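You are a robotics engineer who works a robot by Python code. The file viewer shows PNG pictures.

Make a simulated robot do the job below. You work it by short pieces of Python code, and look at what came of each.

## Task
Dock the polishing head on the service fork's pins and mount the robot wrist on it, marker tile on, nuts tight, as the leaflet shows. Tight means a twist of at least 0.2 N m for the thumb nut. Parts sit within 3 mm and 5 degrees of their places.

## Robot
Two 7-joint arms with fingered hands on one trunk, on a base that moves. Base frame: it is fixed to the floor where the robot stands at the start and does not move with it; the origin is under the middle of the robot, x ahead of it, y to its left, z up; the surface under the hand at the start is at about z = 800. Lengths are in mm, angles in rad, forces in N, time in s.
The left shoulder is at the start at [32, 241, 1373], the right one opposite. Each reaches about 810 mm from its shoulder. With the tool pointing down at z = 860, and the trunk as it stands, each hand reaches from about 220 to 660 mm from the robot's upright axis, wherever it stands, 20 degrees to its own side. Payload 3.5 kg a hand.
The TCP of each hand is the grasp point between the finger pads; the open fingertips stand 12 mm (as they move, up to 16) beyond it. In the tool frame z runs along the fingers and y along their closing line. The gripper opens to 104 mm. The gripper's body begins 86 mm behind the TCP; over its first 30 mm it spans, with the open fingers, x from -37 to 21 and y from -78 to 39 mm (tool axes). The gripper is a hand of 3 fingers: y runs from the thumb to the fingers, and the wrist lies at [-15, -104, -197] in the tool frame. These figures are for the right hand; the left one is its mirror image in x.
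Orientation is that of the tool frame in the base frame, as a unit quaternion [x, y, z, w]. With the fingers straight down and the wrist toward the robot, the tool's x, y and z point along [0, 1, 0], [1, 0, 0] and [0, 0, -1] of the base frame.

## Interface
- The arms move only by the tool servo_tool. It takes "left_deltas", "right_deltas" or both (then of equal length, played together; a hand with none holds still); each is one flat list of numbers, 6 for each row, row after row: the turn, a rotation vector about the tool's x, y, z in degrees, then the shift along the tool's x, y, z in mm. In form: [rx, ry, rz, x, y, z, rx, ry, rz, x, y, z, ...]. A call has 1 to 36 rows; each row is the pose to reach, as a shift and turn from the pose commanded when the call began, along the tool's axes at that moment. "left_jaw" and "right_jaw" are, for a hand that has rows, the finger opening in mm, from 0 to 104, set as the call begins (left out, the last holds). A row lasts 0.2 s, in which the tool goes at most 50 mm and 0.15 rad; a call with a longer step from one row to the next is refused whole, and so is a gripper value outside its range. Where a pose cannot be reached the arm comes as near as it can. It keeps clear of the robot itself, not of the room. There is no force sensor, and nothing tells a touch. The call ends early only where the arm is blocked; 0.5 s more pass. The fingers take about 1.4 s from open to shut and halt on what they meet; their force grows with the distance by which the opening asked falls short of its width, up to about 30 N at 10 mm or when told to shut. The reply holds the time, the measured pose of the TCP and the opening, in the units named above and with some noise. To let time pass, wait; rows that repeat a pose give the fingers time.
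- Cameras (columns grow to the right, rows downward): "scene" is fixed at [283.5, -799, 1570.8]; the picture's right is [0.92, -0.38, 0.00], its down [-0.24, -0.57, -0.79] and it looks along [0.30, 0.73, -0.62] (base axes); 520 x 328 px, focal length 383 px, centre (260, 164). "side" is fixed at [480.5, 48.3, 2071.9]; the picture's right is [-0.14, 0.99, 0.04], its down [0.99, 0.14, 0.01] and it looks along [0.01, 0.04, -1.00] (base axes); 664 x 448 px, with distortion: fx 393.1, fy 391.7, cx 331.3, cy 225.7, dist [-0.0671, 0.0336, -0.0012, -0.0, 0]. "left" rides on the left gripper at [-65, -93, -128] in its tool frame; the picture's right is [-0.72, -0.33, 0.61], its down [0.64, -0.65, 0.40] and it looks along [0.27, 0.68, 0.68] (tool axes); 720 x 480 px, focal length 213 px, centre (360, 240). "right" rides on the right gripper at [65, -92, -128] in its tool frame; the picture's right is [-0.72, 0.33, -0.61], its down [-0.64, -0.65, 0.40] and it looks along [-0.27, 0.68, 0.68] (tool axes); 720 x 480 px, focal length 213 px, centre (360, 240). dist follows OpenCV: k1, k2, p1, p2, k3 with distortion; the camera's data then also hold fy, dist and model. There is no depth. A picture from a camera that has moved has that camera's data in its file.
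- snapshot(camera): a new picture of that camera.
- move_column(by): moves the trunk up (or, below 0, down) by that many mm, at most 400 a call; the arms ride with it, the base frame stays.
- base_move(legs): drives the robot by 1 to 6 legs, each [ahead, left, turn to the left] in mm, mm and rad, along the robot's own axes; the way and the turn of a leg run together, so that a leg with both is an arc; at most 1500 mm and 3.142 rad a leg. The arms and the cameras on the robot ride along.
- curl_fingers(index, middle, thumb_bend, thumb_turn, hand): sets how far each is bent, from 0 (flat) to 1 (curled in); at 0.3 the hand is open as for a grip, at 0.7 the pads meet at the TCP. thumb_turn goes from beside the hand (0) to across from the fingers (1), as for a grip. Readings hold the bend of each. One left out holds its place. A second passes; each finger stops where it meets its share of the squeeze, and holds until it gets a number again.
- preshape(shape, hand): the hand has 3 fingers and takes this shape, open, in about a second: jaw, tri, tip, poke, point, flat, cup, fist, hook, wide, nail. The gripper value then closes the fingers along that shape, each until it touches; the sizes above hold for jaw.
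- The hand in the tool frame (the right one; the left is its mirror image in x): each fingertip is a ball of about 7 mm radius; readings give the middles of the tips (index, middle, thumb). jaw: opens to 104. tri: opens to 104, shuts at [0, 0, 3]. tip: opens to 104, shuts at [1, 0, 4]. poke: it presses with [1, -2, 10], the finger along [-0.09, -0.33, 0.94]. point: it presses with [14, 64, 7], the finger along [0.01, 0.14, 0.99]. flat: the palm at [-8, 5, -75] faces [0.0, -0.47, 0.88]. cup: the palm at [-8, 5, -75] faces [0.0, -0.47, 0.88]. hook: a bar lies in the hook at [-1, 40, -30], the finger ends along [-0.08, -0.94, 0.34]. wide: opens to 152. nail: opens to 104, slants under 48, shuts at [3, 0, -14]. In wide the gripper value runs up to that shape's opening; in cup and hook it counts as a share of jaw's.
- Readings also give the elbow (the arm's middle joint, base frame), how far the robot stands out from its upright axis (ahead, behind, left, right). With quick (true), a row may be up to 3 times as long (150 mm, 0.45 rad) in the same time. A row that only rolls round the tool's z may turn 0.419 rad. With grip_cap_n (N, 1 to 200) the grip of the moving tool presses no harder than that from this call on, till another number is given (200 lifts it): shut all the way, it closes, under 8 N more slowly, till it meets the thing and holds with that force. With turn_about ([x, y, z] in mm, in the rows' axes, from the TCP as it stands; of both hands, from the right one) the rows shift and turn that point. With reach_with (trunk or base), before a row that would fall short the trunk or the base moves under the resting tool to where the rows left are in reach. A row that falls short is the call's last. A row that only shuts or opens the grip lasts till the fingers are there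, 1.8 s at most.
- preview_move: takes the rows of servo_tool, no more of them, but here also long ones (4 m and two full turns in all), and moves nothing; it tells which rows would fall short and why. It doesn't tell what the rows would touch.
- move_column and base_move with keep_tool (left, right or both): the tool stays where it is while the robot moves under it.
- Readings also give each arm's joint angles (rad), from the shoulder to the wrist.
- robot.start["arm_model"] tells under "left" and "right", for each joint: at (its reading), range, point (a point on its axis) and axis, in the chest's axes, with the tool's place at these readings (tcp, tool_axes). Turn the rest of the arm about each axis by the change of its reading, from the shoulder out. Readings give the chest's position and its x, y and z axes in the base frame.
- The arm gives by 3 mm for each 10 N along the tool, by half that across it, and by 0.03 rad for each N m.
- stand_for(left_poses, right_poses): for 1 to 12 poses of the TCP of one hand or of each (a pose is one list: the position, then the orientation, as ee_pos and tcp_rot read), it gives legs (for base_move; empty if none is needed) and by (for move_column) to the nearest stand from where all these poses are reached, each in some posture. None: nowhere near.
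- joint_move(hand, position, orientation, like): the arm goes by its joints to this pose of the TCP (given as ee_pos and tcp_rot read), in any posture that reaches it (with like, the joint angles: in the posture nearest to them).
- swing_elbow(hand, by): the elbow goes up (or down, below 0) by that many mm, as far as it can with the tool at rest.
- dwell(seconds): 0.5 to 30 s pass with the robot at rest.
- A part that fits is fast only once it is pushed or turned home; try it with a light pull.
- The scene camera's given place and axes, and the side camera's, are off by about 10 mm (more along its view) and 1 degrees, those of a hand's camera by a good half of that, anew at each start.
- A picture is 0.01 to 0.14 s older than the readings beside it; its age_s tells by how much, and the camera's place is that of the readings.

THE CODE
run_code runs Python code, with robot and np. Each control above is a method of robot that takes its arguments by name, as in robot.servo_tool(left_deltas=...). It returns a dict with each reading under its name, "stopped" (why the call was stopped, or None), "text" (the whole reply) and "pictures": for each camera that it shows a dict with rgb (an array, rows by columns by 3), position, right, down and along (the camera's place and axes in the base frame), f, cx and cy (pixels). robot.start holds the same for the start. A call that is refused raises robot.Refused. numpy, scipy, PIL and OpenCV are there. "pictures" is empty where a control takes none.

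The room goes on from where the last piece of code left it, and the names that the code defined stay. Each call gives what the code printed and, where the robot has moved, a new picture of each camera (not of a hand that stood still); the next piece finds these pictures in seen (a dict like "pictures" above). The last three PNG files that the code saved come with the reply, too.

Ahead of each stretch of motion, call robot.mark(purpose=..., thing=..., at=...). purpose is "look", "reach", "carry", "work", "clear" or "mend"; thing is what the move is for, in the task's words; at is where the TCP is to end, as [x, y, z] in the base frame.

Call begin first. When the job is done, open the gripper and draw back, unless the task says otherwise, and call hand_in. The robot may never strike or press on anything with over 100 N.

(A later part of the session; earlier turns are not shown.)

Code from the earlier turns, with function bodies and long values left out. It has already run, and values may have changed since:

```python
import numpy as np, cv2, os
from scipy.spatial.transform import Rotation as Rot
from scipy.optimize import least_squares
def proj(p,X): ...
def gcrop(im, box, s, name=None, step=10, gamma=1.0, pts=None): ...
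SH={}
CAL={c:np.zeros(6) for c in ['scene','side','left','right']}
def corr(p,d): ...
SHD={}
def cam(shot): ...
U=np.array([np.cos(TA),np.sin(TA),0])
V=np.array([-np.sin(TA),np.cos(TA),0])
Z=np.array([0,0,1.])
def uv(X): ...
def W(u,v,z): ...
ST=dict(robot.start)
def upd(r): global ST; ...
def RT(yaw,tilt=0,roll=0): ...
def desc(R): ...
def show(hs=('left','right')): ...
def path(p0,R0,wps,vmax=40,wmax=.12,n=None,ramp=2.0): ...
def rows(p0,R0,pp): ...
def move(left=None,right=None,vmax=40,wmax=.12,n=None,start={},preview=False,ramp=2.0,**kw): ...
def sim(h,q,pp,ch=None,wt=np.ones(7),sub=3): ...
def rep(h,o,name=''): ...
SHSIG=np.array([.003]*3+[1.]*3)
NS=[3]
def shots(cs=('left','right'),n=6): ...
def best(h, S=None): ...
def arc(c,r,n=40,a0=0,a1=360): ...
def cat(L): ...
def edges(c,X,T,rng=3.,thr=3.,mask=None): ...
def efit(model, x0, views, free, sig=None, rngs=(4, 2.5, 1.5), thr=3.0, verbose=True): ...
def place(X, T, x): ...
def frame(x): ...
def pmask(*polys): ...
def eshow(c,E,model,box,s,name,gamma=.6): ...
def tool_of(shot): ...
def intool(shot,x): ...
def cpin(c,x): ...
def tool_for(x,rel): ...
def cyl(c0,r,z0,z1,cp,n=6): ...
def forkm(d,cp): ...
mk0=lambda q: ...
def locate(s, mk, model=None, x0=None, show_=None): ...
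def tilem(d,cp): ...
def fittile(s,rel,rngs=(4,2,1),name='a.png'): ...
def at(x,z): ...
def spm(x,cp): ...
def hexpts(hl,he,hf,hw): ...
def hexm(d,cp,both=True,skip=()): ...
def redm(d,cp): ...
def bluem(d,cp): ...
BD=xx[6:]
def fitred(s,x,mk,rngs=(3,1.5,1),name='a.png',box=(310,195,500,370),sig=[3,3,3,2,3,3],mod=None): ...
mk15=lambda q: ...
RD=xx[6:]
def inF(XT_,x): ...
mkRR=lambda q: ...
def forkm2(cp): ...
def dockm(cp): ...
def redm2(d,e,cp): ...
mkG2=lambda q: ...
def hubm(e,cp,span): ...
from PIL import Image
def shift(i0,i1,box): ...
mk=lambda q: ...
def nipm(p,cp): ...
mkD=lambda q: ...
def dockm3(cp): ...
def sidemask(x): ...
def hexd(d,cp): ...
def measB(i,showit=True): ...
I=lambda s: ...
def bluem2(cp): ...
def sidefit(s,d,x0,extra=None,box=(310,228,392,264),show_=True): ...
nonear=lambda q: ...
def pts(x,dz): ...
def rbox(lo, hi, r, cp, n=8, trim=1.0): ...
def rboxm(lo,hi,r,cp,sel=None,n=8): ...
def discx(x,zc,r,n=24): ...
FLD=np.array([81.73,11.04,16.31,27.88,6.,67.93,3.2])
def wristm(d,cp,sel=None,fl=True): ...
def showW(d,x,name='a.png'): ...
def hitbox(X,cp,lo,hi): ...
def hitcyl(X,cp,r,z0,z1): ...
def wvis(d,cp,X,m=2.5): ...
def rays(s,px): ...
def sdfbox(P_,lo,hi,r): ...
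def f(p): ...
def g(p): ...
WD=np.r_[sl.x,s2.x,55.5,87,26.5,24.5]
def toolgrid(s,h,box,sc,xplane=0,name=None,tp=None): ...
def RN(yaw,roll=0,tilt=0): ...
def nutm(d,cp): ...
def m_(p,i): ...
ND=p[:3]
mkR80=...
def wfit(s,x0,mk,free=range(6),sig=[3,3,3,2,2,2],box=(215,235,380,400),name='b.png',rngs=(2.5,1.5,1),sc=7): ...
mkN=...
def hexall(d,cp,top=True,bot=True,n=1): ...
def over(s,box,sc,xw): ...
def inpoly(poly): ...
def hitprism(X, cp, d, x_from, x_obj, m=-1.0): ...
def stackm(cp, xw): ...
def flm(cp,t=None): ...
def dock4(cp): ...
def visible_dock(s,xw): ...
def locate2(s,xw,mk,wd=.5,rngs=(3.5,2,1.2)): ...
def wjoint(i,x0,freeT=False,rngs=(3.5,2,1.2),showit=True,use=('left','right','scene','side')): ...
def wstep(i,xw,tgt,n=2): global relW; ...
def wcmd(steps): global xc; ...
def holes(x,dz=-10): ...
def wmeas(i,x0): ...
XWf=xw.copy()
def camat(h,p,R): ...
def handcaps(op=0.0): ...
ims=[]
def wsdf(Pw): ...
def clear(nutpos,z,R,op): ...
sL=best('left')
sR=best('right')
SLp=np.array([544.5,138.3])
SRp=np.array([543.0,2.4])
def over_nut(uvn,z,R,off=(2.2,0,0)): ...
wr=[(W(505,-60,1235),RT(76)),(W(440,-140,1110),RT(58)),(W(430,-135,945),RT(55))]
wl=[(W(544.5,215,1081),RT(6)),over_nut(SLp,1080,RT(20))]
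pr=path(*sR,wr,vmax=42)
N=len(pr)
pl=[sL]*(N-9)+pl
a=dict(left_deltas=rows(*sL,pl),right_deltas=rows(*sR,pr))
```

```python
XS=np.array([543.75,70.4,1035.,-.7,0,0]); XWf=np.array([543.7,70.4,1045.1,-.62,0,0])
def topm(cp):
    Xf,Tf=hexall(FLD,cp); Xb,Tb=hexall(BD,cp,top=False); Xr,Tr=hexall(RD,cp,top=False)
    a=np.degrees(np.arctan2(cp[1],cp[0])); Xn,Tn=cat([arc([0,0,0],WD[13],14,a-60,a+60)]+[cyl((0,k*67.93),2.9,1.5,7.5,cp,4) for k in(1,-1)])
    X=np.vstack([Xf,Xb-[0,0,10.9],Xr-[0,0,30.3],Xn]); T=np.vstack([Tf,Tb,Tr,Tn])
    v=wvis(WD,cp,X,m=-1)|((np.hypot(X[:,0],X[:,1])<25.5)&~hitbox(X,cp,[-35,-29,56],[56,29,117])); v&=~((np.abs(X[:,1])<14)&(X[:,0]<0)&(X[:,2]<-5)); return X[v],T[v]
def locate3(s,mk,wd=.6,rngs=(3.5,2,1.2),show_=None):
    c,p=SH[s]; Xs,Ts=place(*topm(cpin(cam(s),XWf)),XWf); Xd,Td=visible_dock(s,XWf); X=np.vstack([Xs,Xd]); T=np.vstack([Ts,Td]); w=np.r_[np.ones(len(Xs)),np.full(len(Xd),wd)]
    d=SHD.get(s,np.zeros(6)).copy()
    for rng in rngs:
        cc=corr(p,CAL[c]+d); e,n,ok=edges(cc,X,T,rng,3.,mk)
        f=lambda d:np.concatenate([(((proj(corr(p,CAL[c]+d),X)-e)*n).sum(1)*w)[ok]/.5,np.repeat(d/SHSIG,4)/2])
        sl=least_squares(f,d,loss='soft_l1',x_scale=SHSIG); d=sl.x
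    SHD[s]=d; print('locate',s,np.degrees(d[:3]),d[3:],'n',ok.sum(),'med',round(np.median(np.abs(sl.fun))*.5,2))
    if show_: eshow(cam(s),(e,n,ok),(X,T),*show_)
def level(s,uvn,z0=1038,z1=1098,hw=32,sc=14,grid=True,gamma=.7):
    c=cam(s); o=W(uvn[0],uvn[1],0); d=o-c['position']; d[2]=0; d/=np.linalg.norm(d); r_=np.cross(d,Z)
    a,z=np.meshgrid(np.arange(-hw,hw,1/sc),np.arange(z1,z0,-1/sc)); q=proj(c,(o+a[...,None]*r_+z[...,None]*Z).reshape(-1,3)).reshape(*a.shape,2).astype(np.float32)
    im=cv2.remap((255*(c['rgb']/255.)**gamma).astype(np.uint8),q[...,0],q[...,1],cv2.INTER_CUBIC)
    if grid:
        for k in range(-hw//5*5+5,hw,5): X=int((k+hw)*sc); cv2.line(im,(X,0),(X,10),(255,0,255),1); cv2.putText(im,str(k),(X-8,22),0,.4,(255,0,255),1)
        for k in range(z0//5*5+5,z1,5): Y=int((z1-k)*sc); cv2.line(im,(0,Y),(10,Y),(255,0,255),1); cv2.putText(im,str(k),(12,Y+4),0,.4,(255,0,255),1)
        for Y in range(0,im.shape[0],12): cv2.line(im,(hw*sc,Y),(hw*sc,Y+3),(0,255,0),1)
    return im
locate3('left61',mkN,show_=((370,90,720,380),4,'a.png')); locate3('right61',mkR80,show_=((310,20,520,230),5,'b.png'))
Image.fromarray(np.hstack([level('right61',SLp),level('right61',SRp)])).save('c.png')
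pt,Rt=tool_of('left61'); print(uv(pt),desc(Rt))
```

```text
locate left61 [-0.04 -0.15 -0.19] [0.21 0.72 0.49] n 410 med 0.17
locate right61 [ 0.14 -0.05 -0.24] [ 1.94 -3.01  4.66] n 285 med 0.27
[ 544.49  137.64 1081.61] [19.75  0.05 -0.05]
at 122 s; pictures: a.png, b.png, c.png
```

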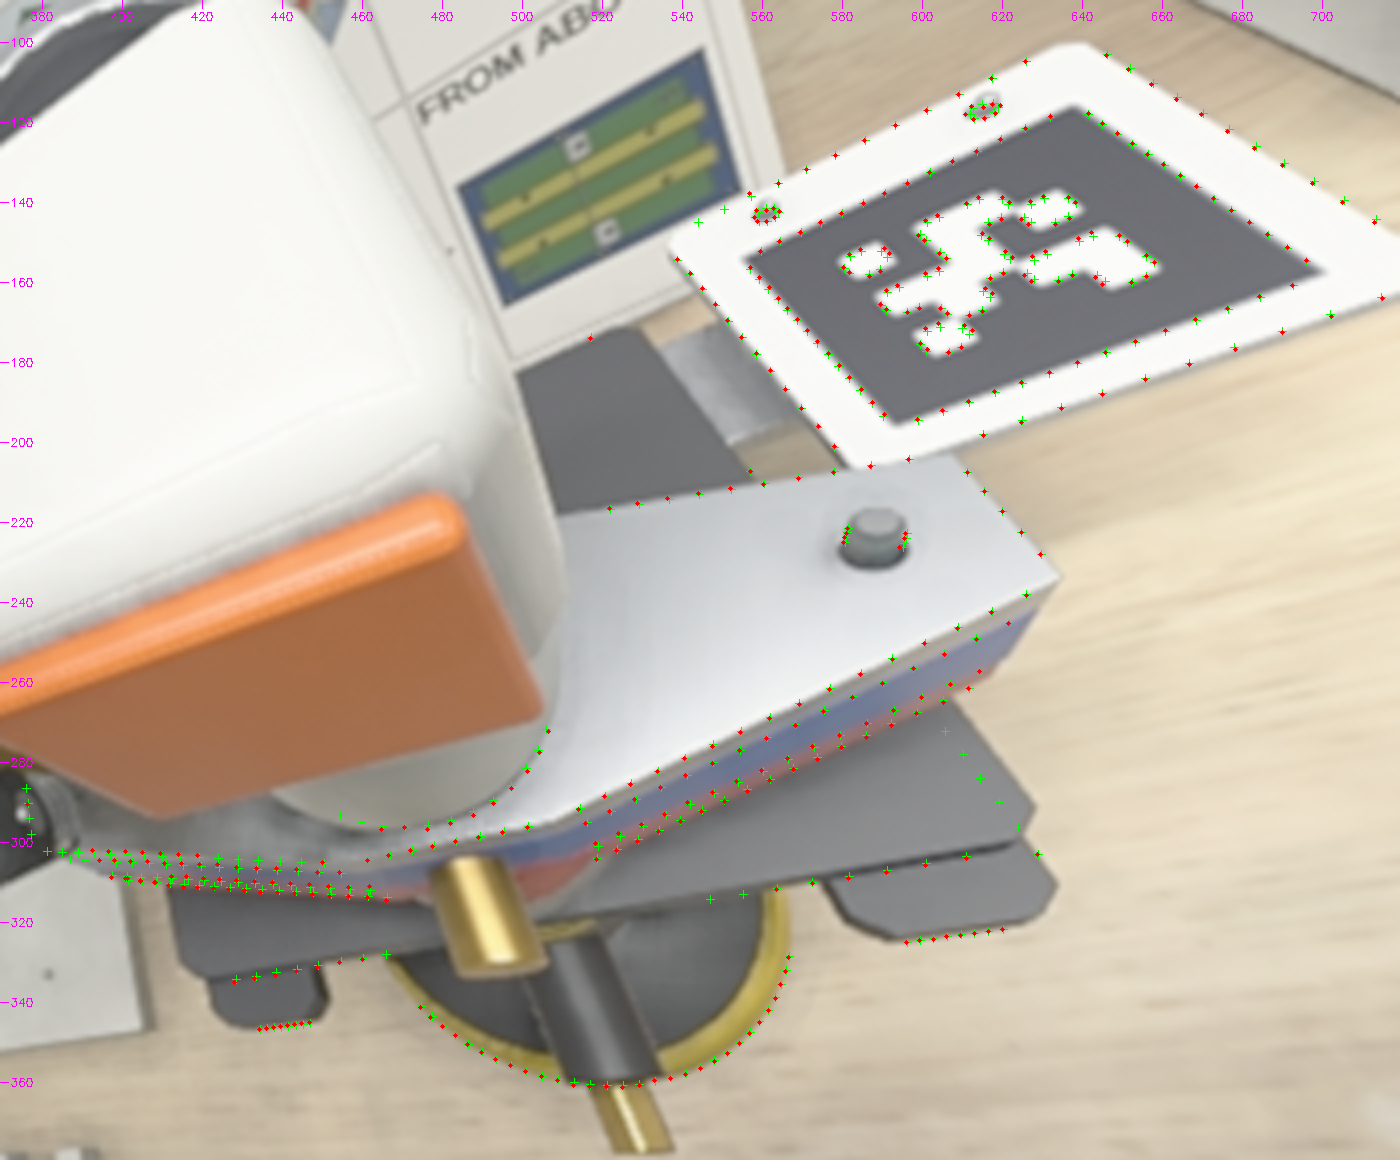

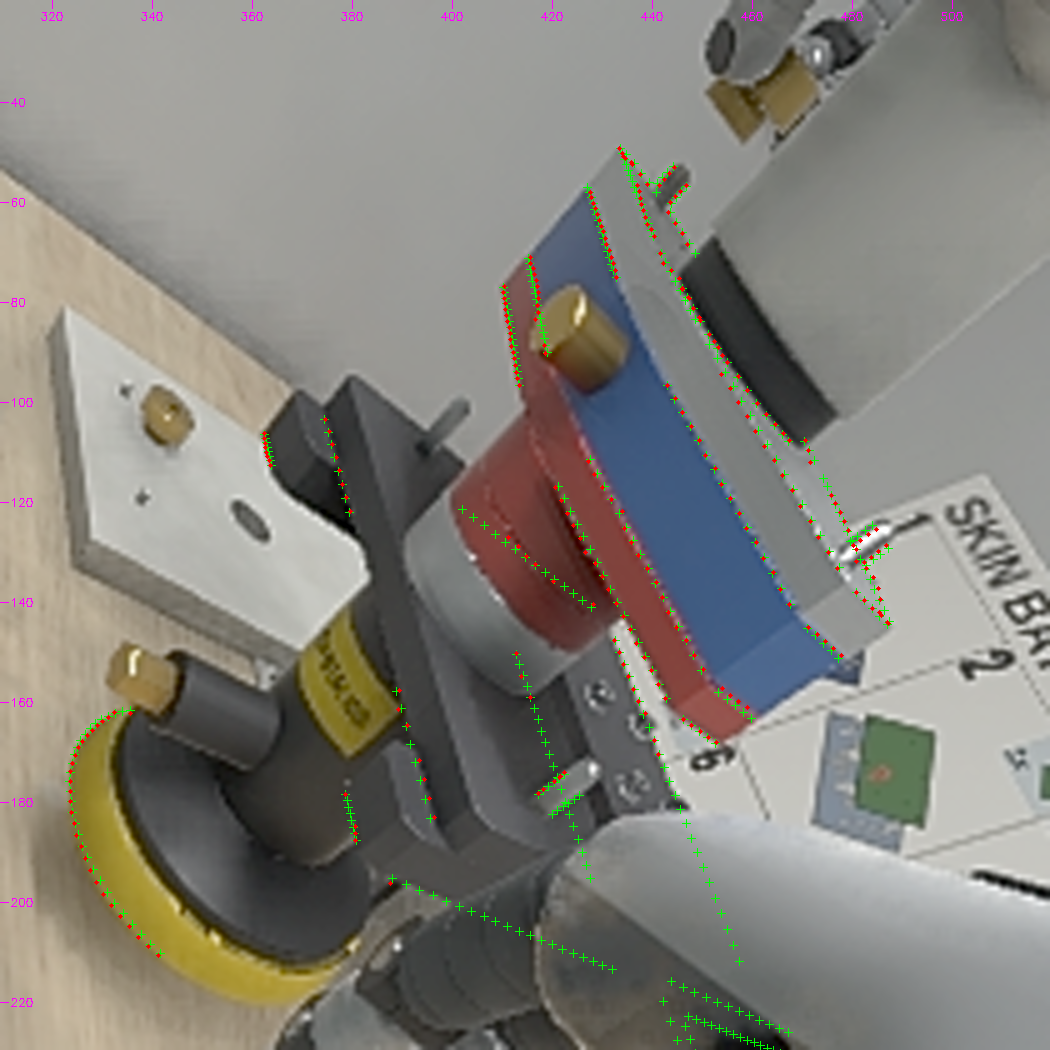

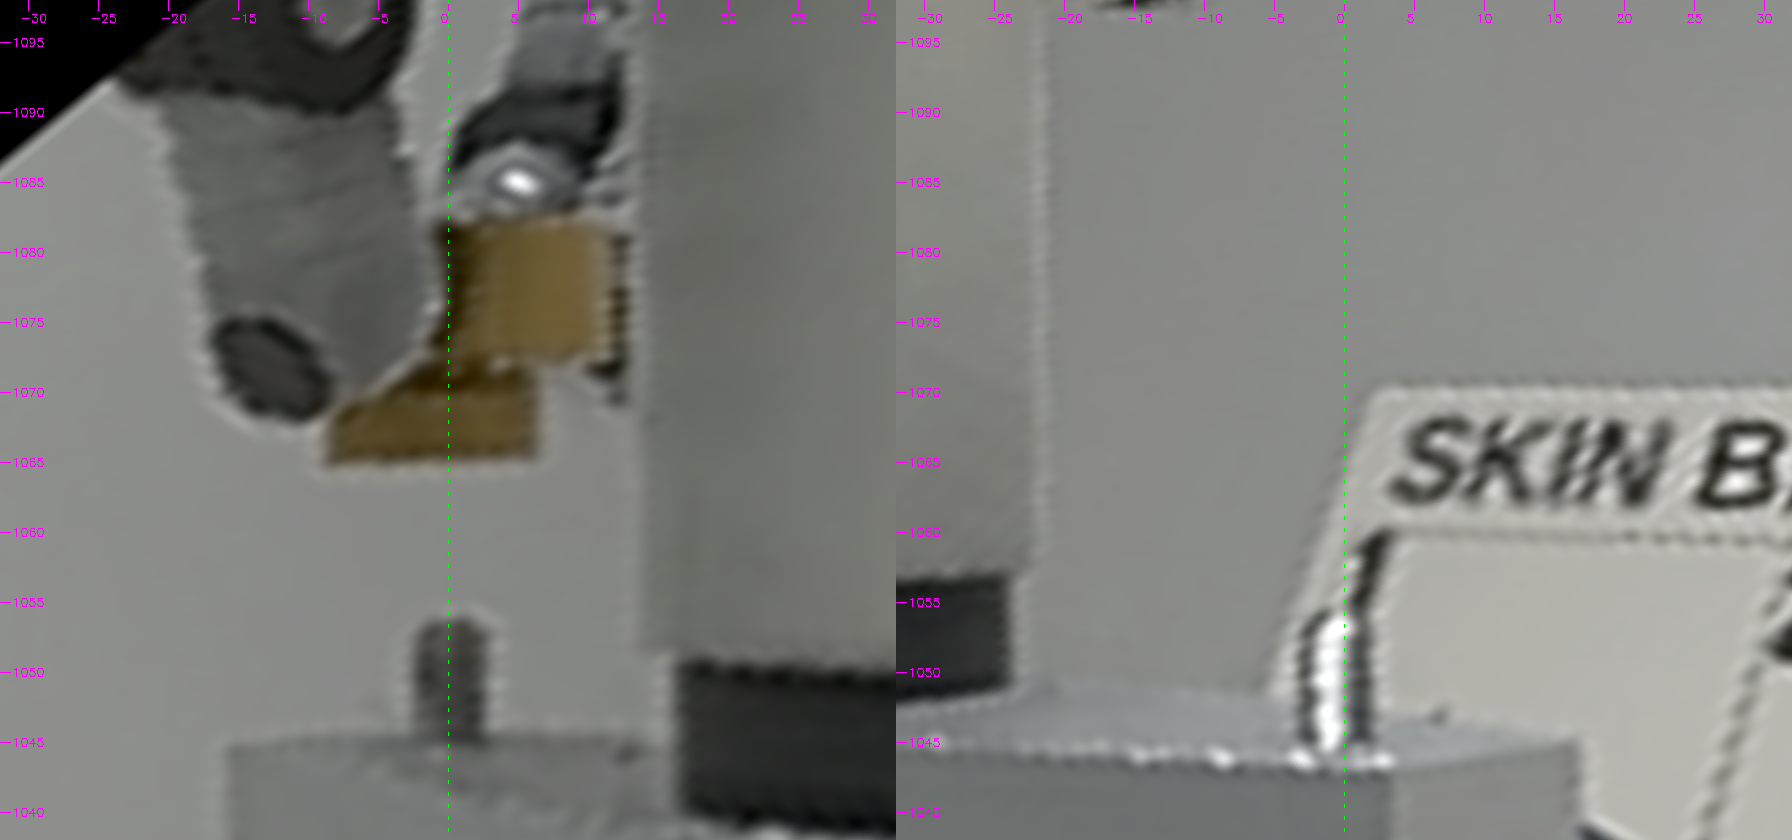

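```python
def nut_in_tool(s,ztool,mk,x0=(2.3,0),show_=None):
    pt,Rt=tool_of(s); P0=uv(pt+Rt@np.array([x0[0],x0[1],ztool])); x=np.r_[P0,0,0,0]; cp=cpin(cam(s),x)
    mod=lambda x,i: place(*nutm(ND,cp),x)
    x,E=efit(mod,x,[(cam(s),mk)],[0,1],rngs=(2,1.2),verbose=False)
    if show_: eshow(cam(s),E[0],mod(x,0),(335,245,395,305),12,show_)
    return intool(s,x)[0],x
mkN2=pmask([(0,190),(290,170),(340,200),(345,230),(343,280),(350,280),(384,279),(396,312),(392,328),(365,342),(320,338),(250,290),(150,410),(100,480),(0,480)])
for s in('left48','left60'): print(s,nut_in_tool(s,-.5,mkN2,show_='a.png')[0])
print(shift(I('left60'),I('left61'),(351,274,368,284)))
off=nut_in_tool('left60',-.5,mkN2)[0]; print(uv(pt+Rt@off))
```

```text
left48 [ 2.22  0.6  -0.5 ]
left60 [ 2.96 -0.34 -0.5 ]
(array([ 0.14, -0.5 ]), 0.7)
[ 543.17  140.31 1082.1 ]
at 122 s; pictures: a.png
```

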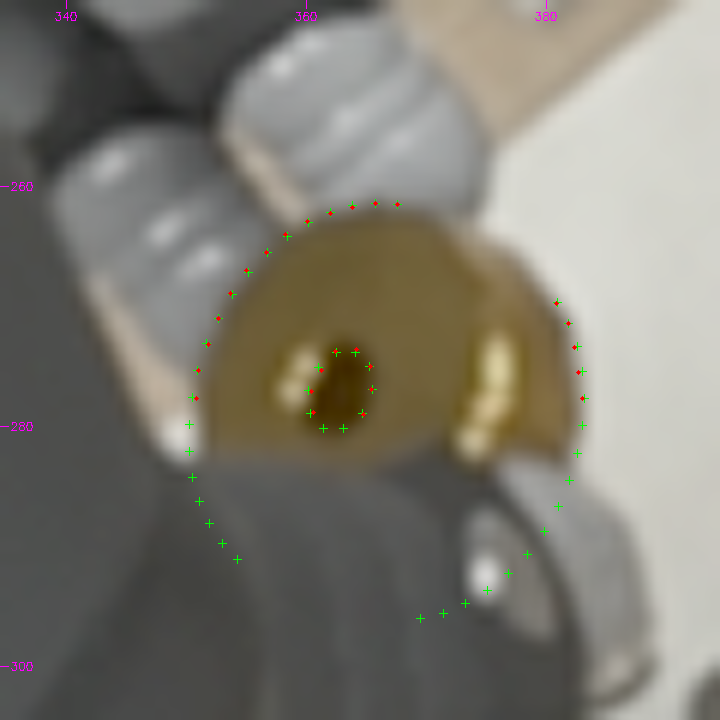

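```python
OFF=np.array([2.6,-.1,0.])
pt,Rt=tool_of('left61'); p1=pt+U*.55-V*1.5-Z*9.3; R1=RT(20)
r=move(left=[(p1,R1)],start={'left':(pt,Rt)},n=3,ramp=1); CM=(p1,R1)
def look(uvn,loc=True,name='a.png',extra=None):
    j=NS[0]; shots(('left','right'),6); import io,contextlib
    with contextlib.redirect_stdout(io.StringIO()):
        SHD['left%d'%j]=np.r_[np.radians([0,-.1,-.15]),.2,.8,.5]; locate3('left%d'%j,mkN,rngs=(4,2.5,1.2))
        # keep the resting camera's last fix as the start
        prev=LOOK[-1]; SH['right%d'%j]=('right',{**SH['right%d'%prev][1],'rgb':SH['right%d'%j][1]['rgb']}); SH['right%d'%j][1].pop('sm',None); SHD['right%d'%j]=SHD['right%d'%prev].copy(); locate3('right%d'%j,mkR80,rngs=(3,2,1.2))
    LOOK.append(j); pt,Rt=tool_of('left%d'%j); print('tool',uv(pt),desc(Rt),'nut',uv(pt+Rt@OFF)[:2]-uvn,'w',ST['left_gripper_width'],ST['left_fingertips'],'t',ST['time_s'])
    a=level('right%d'%j,uvn,z0=1038,z1=1088,hw=30); b=gcrop(I('left%d'%j),(325,235,425,335),7,None,20,.7)
    Image.fromarray(np.hstack([a[:700],b[:700]])).save(name); return j
LOOK=[61]; look(SLp)
```

```text
shots 62
tool [ 544.75  135.76 1071.99] [20.24  0.11 -0.06] nut [-0.74 -0.13] w 18.0 [[-5.4, 14.6, 2.9], [10.9, 16.9, 3.4], [-0.9, -18.5, 3.3]] t 122.6
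at 123 s; pictures: scene, left, side, a.png
```

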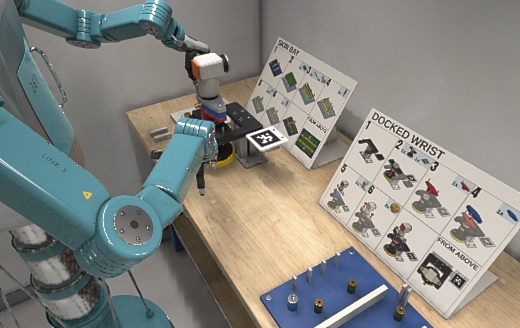

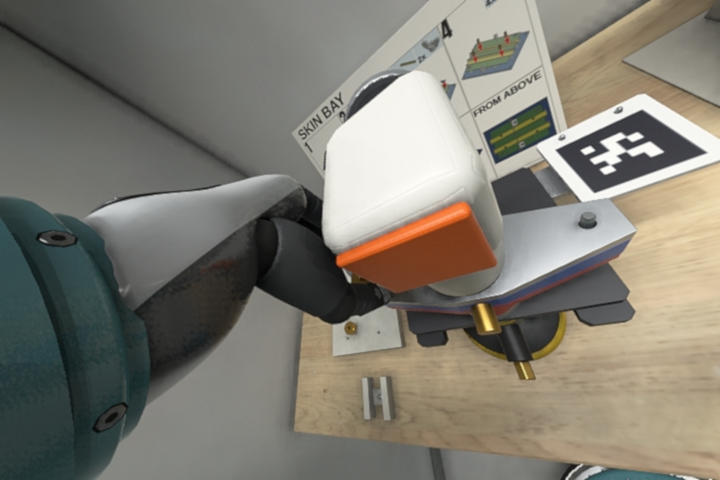

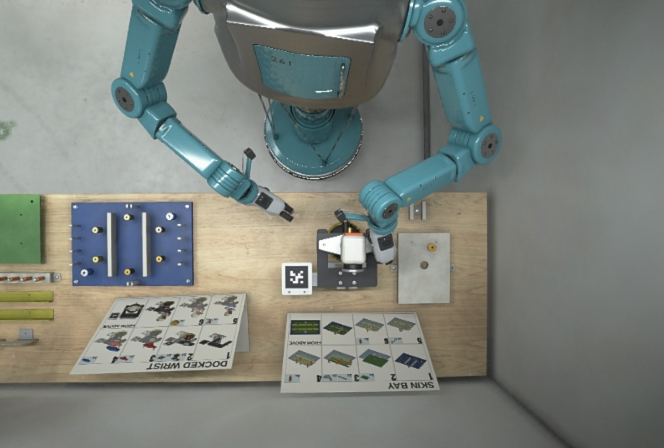

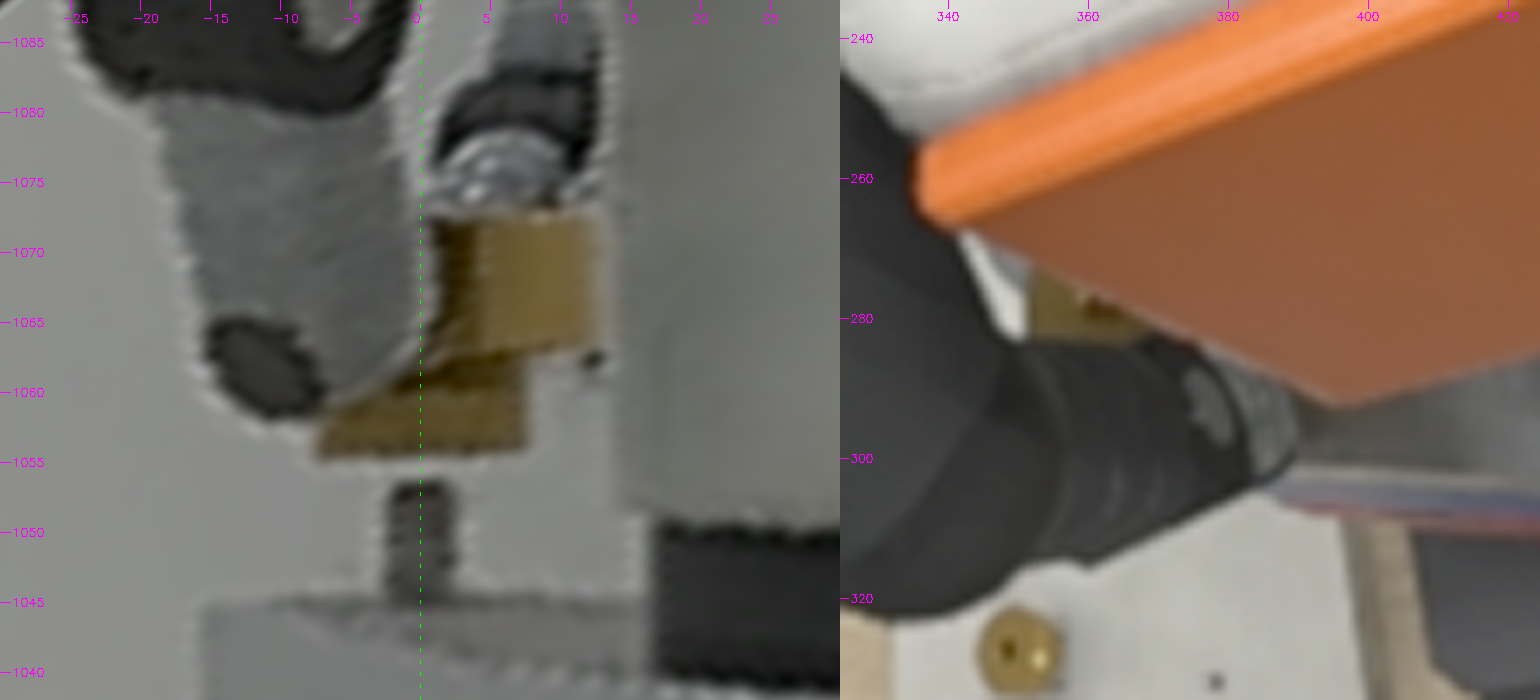

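```python
def lcmd(pp,**kw):
    global CM
    r=upd(robot.servo_tool(left_deltas=rows(*CM,pp),**kw)); CM=pp[-1]; return r
p0,R0=CM; d=U*.25+V*.3
lcmd([(p0+d-Z*z,R0) for z in(1.5,3.2,4.8)])
look(SLp)
```

```text
shots 63
tool [ 545.83  136.61 1066.75] [20.23  0.05 -0.02] nut [0.33 0.71] w 18.0 [[-5.4, 14.6, 2.9], [10.9, 16.9, 3.4], [-1.3, -15.9, 3.2]] t 123.6
at 124 s; pictures: scene, left, side, a.png
```

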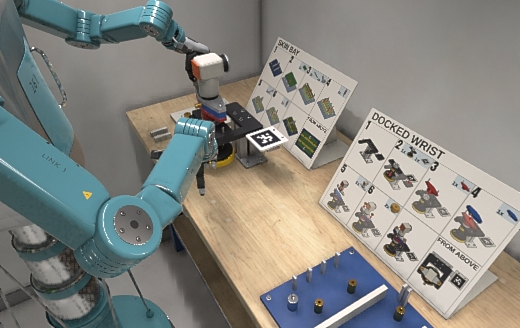

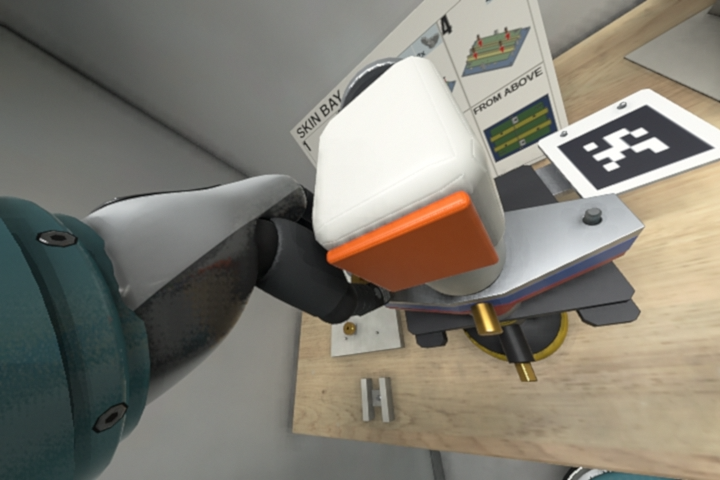

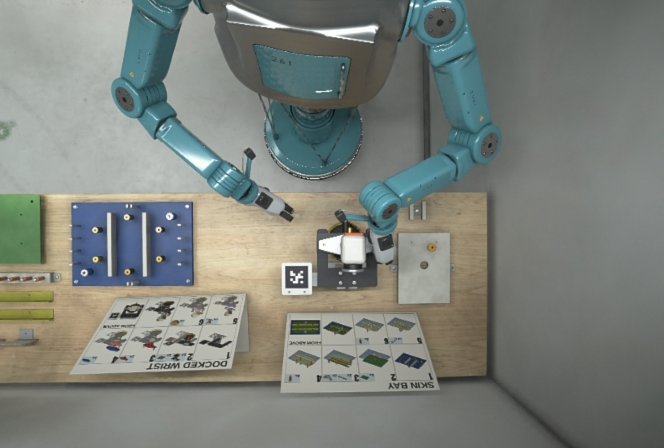

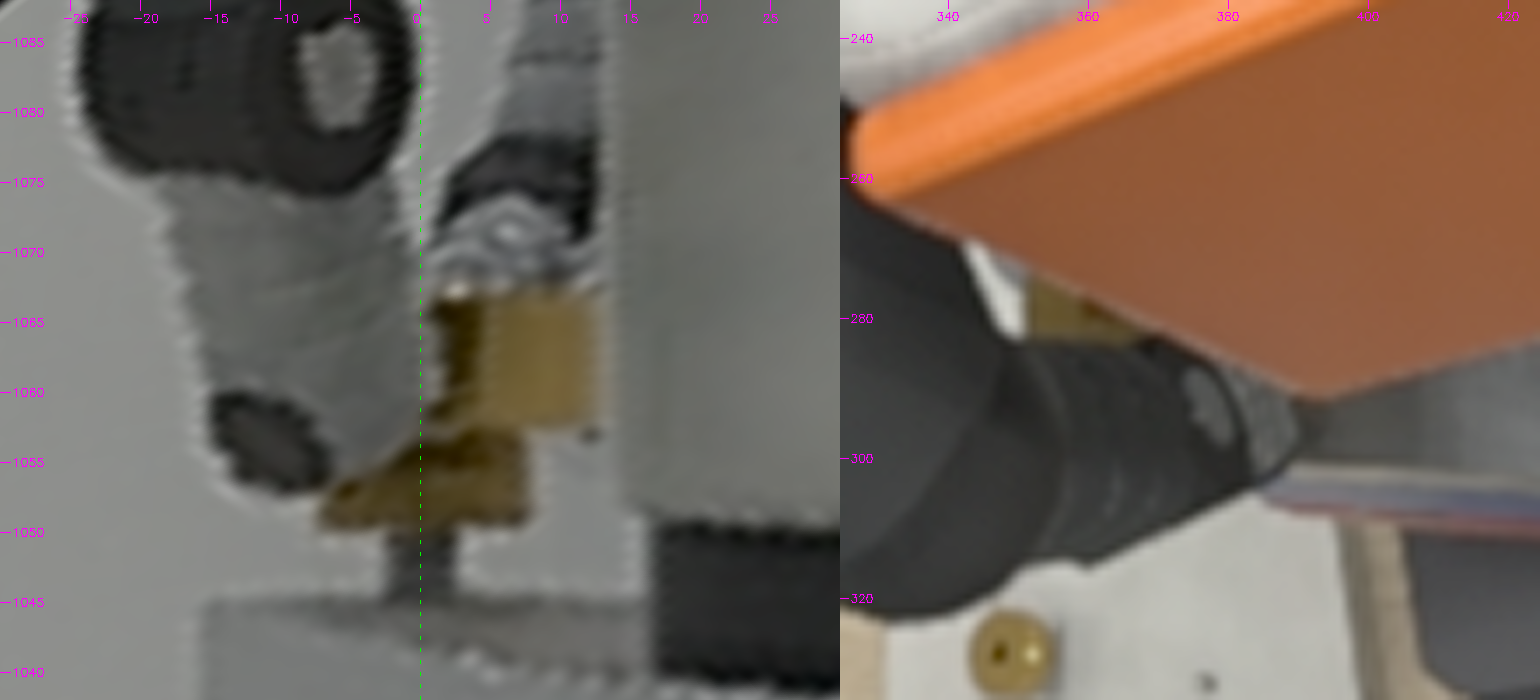

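```python
p0,R0=CM; d=-U*.3-V*.4
lcmd([(p0+d-Z*z,R0) for z in(2,4)])
look(SLp)
```

```text
shots 64
tool [ 545.7   136.37 1064.94] [20.26 -0.18 -0.05] nut [0.21 0.47] w 18.1 [[-5.6, 15.1, 2.5], [10.9, 16.9, 3.4], [-1.3, -15.9, 3.2]] t 124.2
at 124 s; pictures: scene, side, a.png
```

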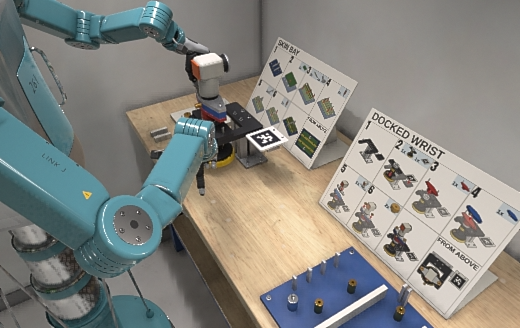

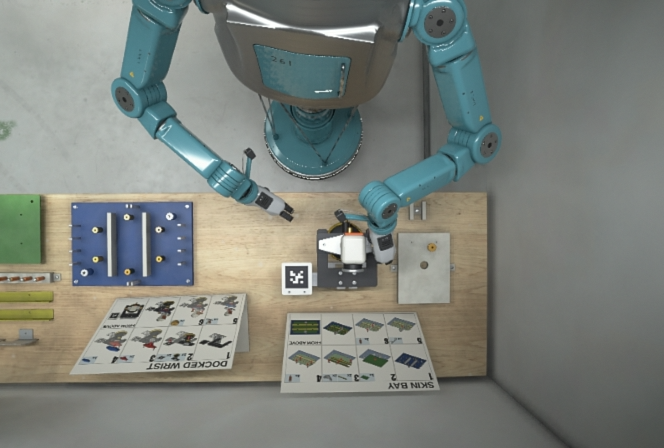

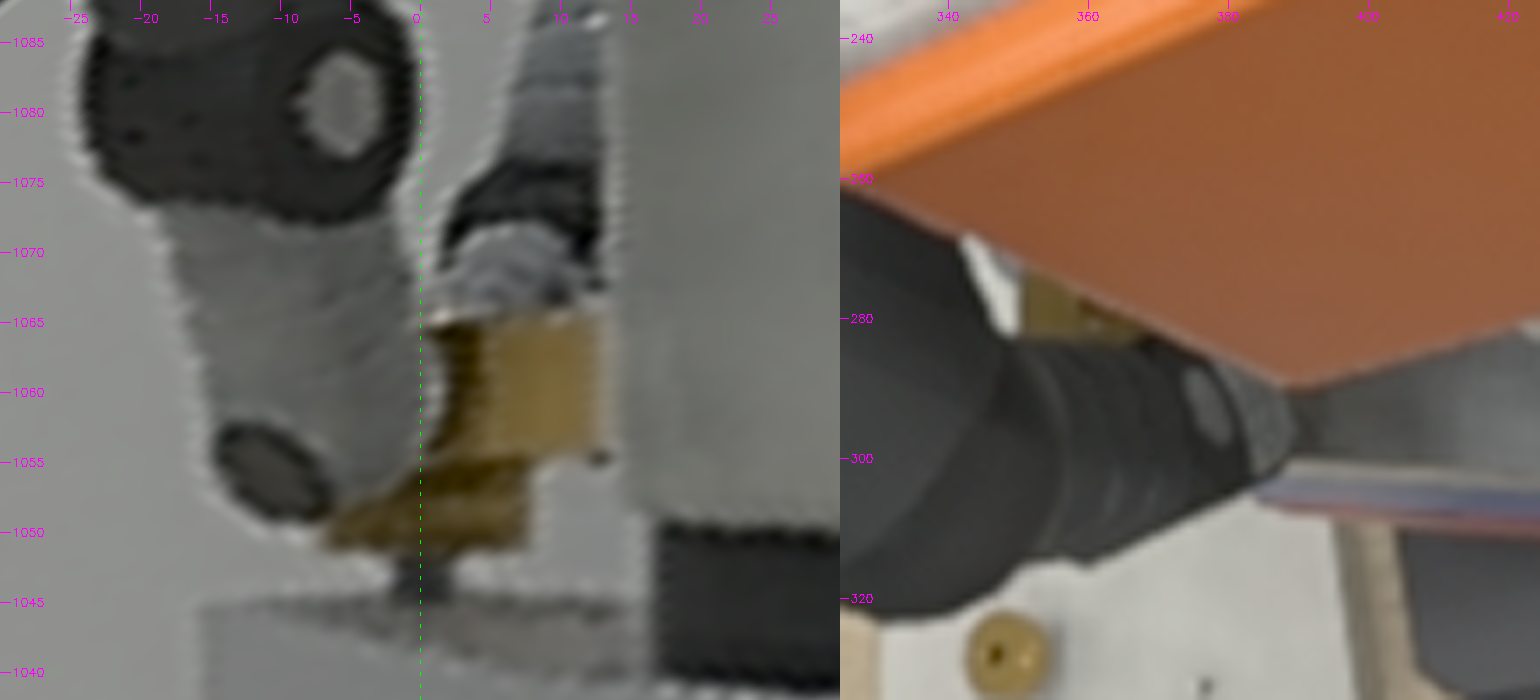

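```python
GP=np.array([2.4,0,3.7])   # tool point at the middle of the nut's head
def npose(uvn,zmid,yaw,roll=0,tilt=0,gp=None):
    R=RN(yaw,roll,tilt); return W(uvn[0],uvn[1],zmid)-R@(GP if gp is None else gp),R
def clr(uvn,zmid,yaw,roll,tilt,op):
    p_,R=npose(uvn,zmid,yaw,roll,tilt); P_,Rr=handcaps(op); return float((wsdf(p_+P_@R.T)-Rr).min())
def span(uvn,roll,tilt,op=5,m=2):
    ok=lambda y:min(clr(uvn,z,y,roll,tilt,op) for z in(1056.5,1060.5))>=m
    a=b=0
    while a<220 and ok(a+2): a+=2
    while b>-220 and ok(b-2): b-=2
    return a,b
for tilt in(5,0,-5,-10,-15):
    print('L tilt',tilt,[(ro,span(SLp,-ro,tilt)) for ro in(0,10,15,20,25,30,40)])
for tilt in(0,-10,-15):
    print('R tilt',tilt,[(ro,span(SRp,ro,tilt)) for ro in(0,10,15,20,25,30,40)])
```

```text
L tilt 5 [(0, (34, -20)), (10, (52, -38)), (15, (58, -44)), (20, (62, -50)), (25, (66, -56)), (30, (72, -60)), (40, (80, -68))]
L tilt 0 [(0, (24, -28)), (10, (46, -44)), (15, (52, -52)), (20, (56, -58)), (25, (62, -62)), (30, (66, -68)), (40, (76, -76))]
L tilt -5 [(0, (20, -34)), (10, (42, -52)), (15, (48, -60)), (20, (54, -66)), (25, (58, -72)), (30, (62, -76)), (40, (72, -82))]
L tilt -10 [(0, (18, -40)), (10, (40, -62)), (15, (46, -70)), (20, (50, -76)), (25, (56, -80)), (30, (60, -84)), (40, (70, -90))]
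L tilt -15 [(0, (18, -52)), (10, (40, -96)), (15, (44, -98)), (20, (50, -100)), (25, (54, -100)), (30, (58, -100)), (40, (66, -100))]
R tilt 0 [(0, (32, -18)), (10, (46, -48)), (15, (52, -58)), (20, (58, -64)), (25, (62, -68)), (30, (68, -72)), (40, (76, -82))]
R tilt -10 [(0, (46, -14)), (10, (62, -38)), (15, (70, -50)), (20, (74, -58)), (25, (78, -62)), (30, (82, -66)), (40, (88, -74))]
R tilt -15 [(0, (58, -16)), (10, (100, -38)), (15, (100, -46)), (20, (96, -54)), (25, (94, -60)), (30, (94, -64)), (40, (96, -72))]
at 124 s; pictures: none, as the robot has not moved
```

```python
robot.mark(purpose='work',thing='first thumb nut',at=[float(x) for x in W(544.5,136,1062)])
p0,R0=CM; ax=p0+R0@OFF
def turn(ax,R0,angs,off=None,dz=0):
    off=OFF if off is None else off; out=[]
    for k,a in enumerate(angs):
        R=Rot.from_euler('z',a,degrees=True).as_matrix()@R0; out.append((ax-R@off+Z*dz*(k+1)/len(angs),R))
    return out
lcmd(turn(ax,R0,-np.arange(1,7)*8.))
look(SLp)
```

```text
shots 65
tool [ 544.02  135.05 1063.68] [-27.79  -0.42  -0.21] nut [ 0.64 -0.91] w 18.0 [[-5.6, 15.1, 2.5], [10.7, 15.9, 4.4], [-0.5, -17.6, 3.3]] t 125.8
at 126 s; pictures: scene, left, side, a.png
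```

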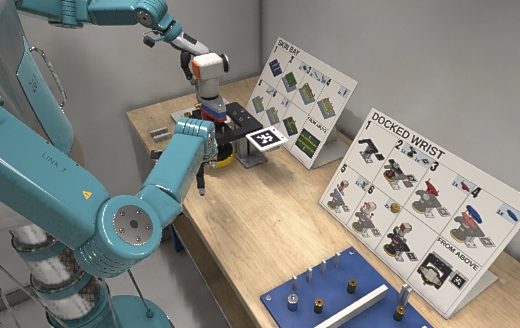

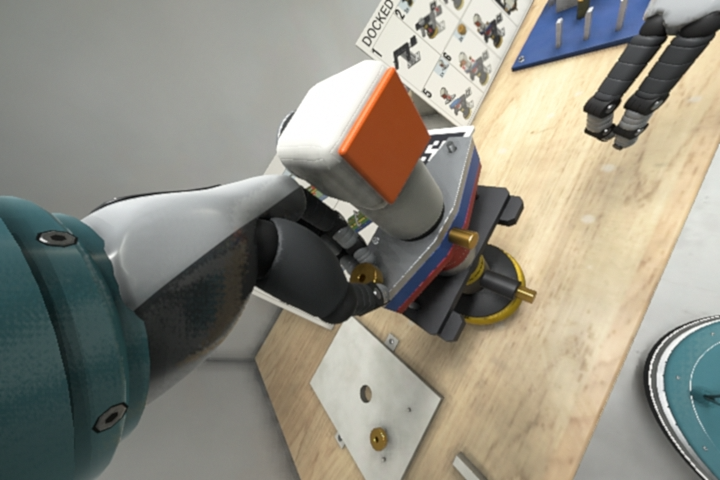

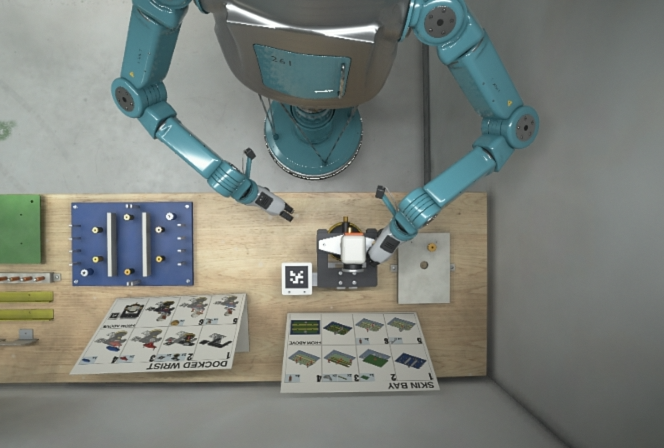

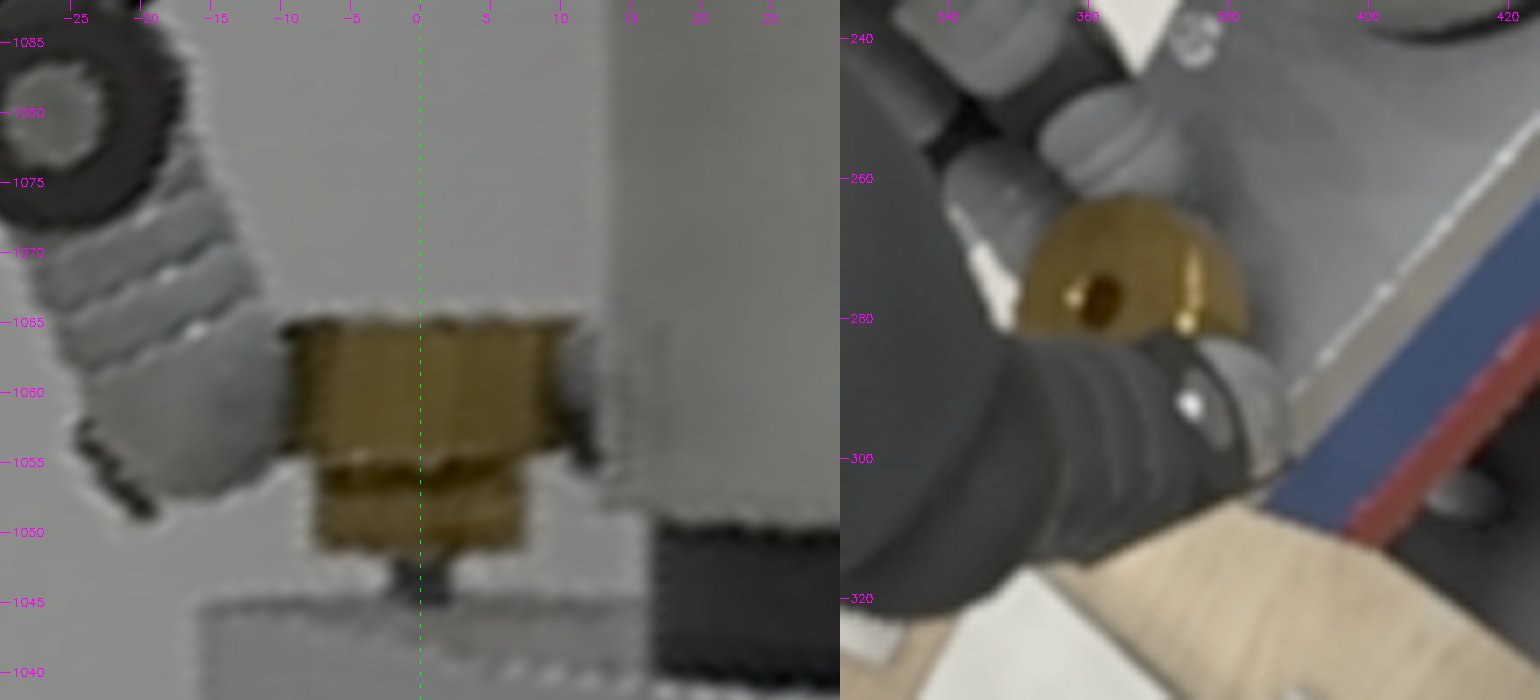

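```python
BIAS=np.array([.3,.4])
def ease(N,ramp=1.5):
    tt=np.linspace(0,N,N*20+1); v=np.clip(np.minimum(tt,N-tt)/ramp,0,1); c=np.concatenate([[0],np.cumsum((v[1:]+v[:-1])/2)]); return (c/c[-1])[20::20]
def arcp(uvn,z0,z1,y0,y1,r0,r1,step=8.3,ramp=1.2,N=None):
    N=N or int(np.ceil(np.hypot(y1-y0,(r1-r0)*1.6)/step+ramp)); out=[]
    for s in ease(N,ramp): out.append(npose(uvn+BIAS,z0+(z1-z0)*s,y0+(y1-y0)*s,r0+(r1-r0)*min(1,s*1.6)))
    return out
pp=[npose(SLp+BIAS,1060,-28)]+arcp(SLp,1060,1060.2,-28,52,0,-20)
print(len(pp),min(float((wsdf(p_+handcaps(5)[0]@R.T)-handcaps(5)[1]).min()) for p_,R in pp))
q=rep('left',sim('left',ST['left_joint angles'],pp),'back'); rep('left',sim('left',q,arcp(SLp,1060,1060,52,-54,-20,-20)),'turn')
print(robot.preview_move(left_deltas=rows(*CM,pp))['text'][:100])
```

```text
13 2.5057951636740583
back elbow vmax 409 zmin 1160 end elbow [ 273.  331. 1160.] wrist vmax 199 q [ 0.57  0.58 -0.75  2.03  0.08 -1.84  1.85] margin [1.68 0.98 1.7  0.43 2.05 0.16 1.15]
turn elbow vmax 427 zmin 1163 end elbow [ 297.  393. 1242.] wrist vmax 271 q [ 0.84  0.86 -0.83  1.46  1.65 -1.15 -0.39] margin [1.68 1.01 1.74 0.43 1.21 0.21 1.18]
every row is in reach
left fingertips at the last pose, as now bent (base frame): [[535.0, 221.0, 10
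at 126 s; pictures: scene, side
```

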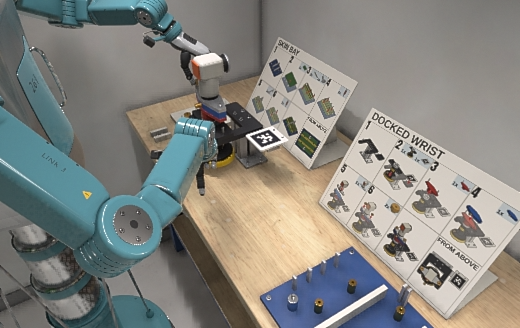

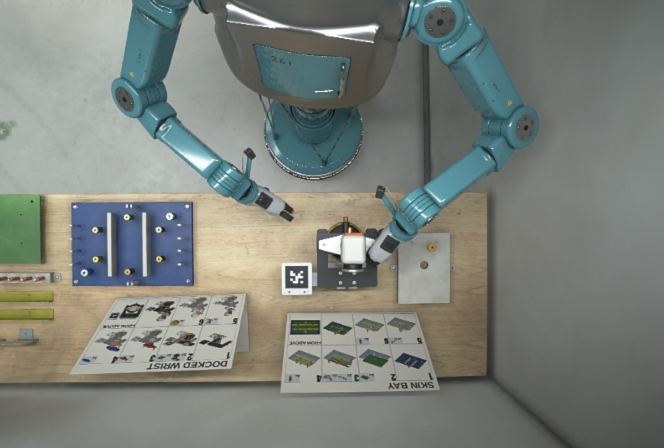

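```python
pp=[npose(SLp+BIAS,1060,-28)]+arcp(SLp,1060,1060.2,-28,50,0,-20)
lcmd(pp,left_jaw=35)
OFF=GP.copy()
look(SLp); Image.fromarray(I('left%d'%LOOK[-1])).save('b.png')
```

```text
shots 66
tool [ 545.86  137.75 1063.93] [ 50.2    0.12 -20.27] nut [0.61 0.06] w 33.7 [[-5.4, 23.9, 4.0], [10.8, 24.3, 3.5], [-0.5, -25.8, 2.8]] t 129.6
at 130 s; pictures: scene, left, side, a.png, b.png
```

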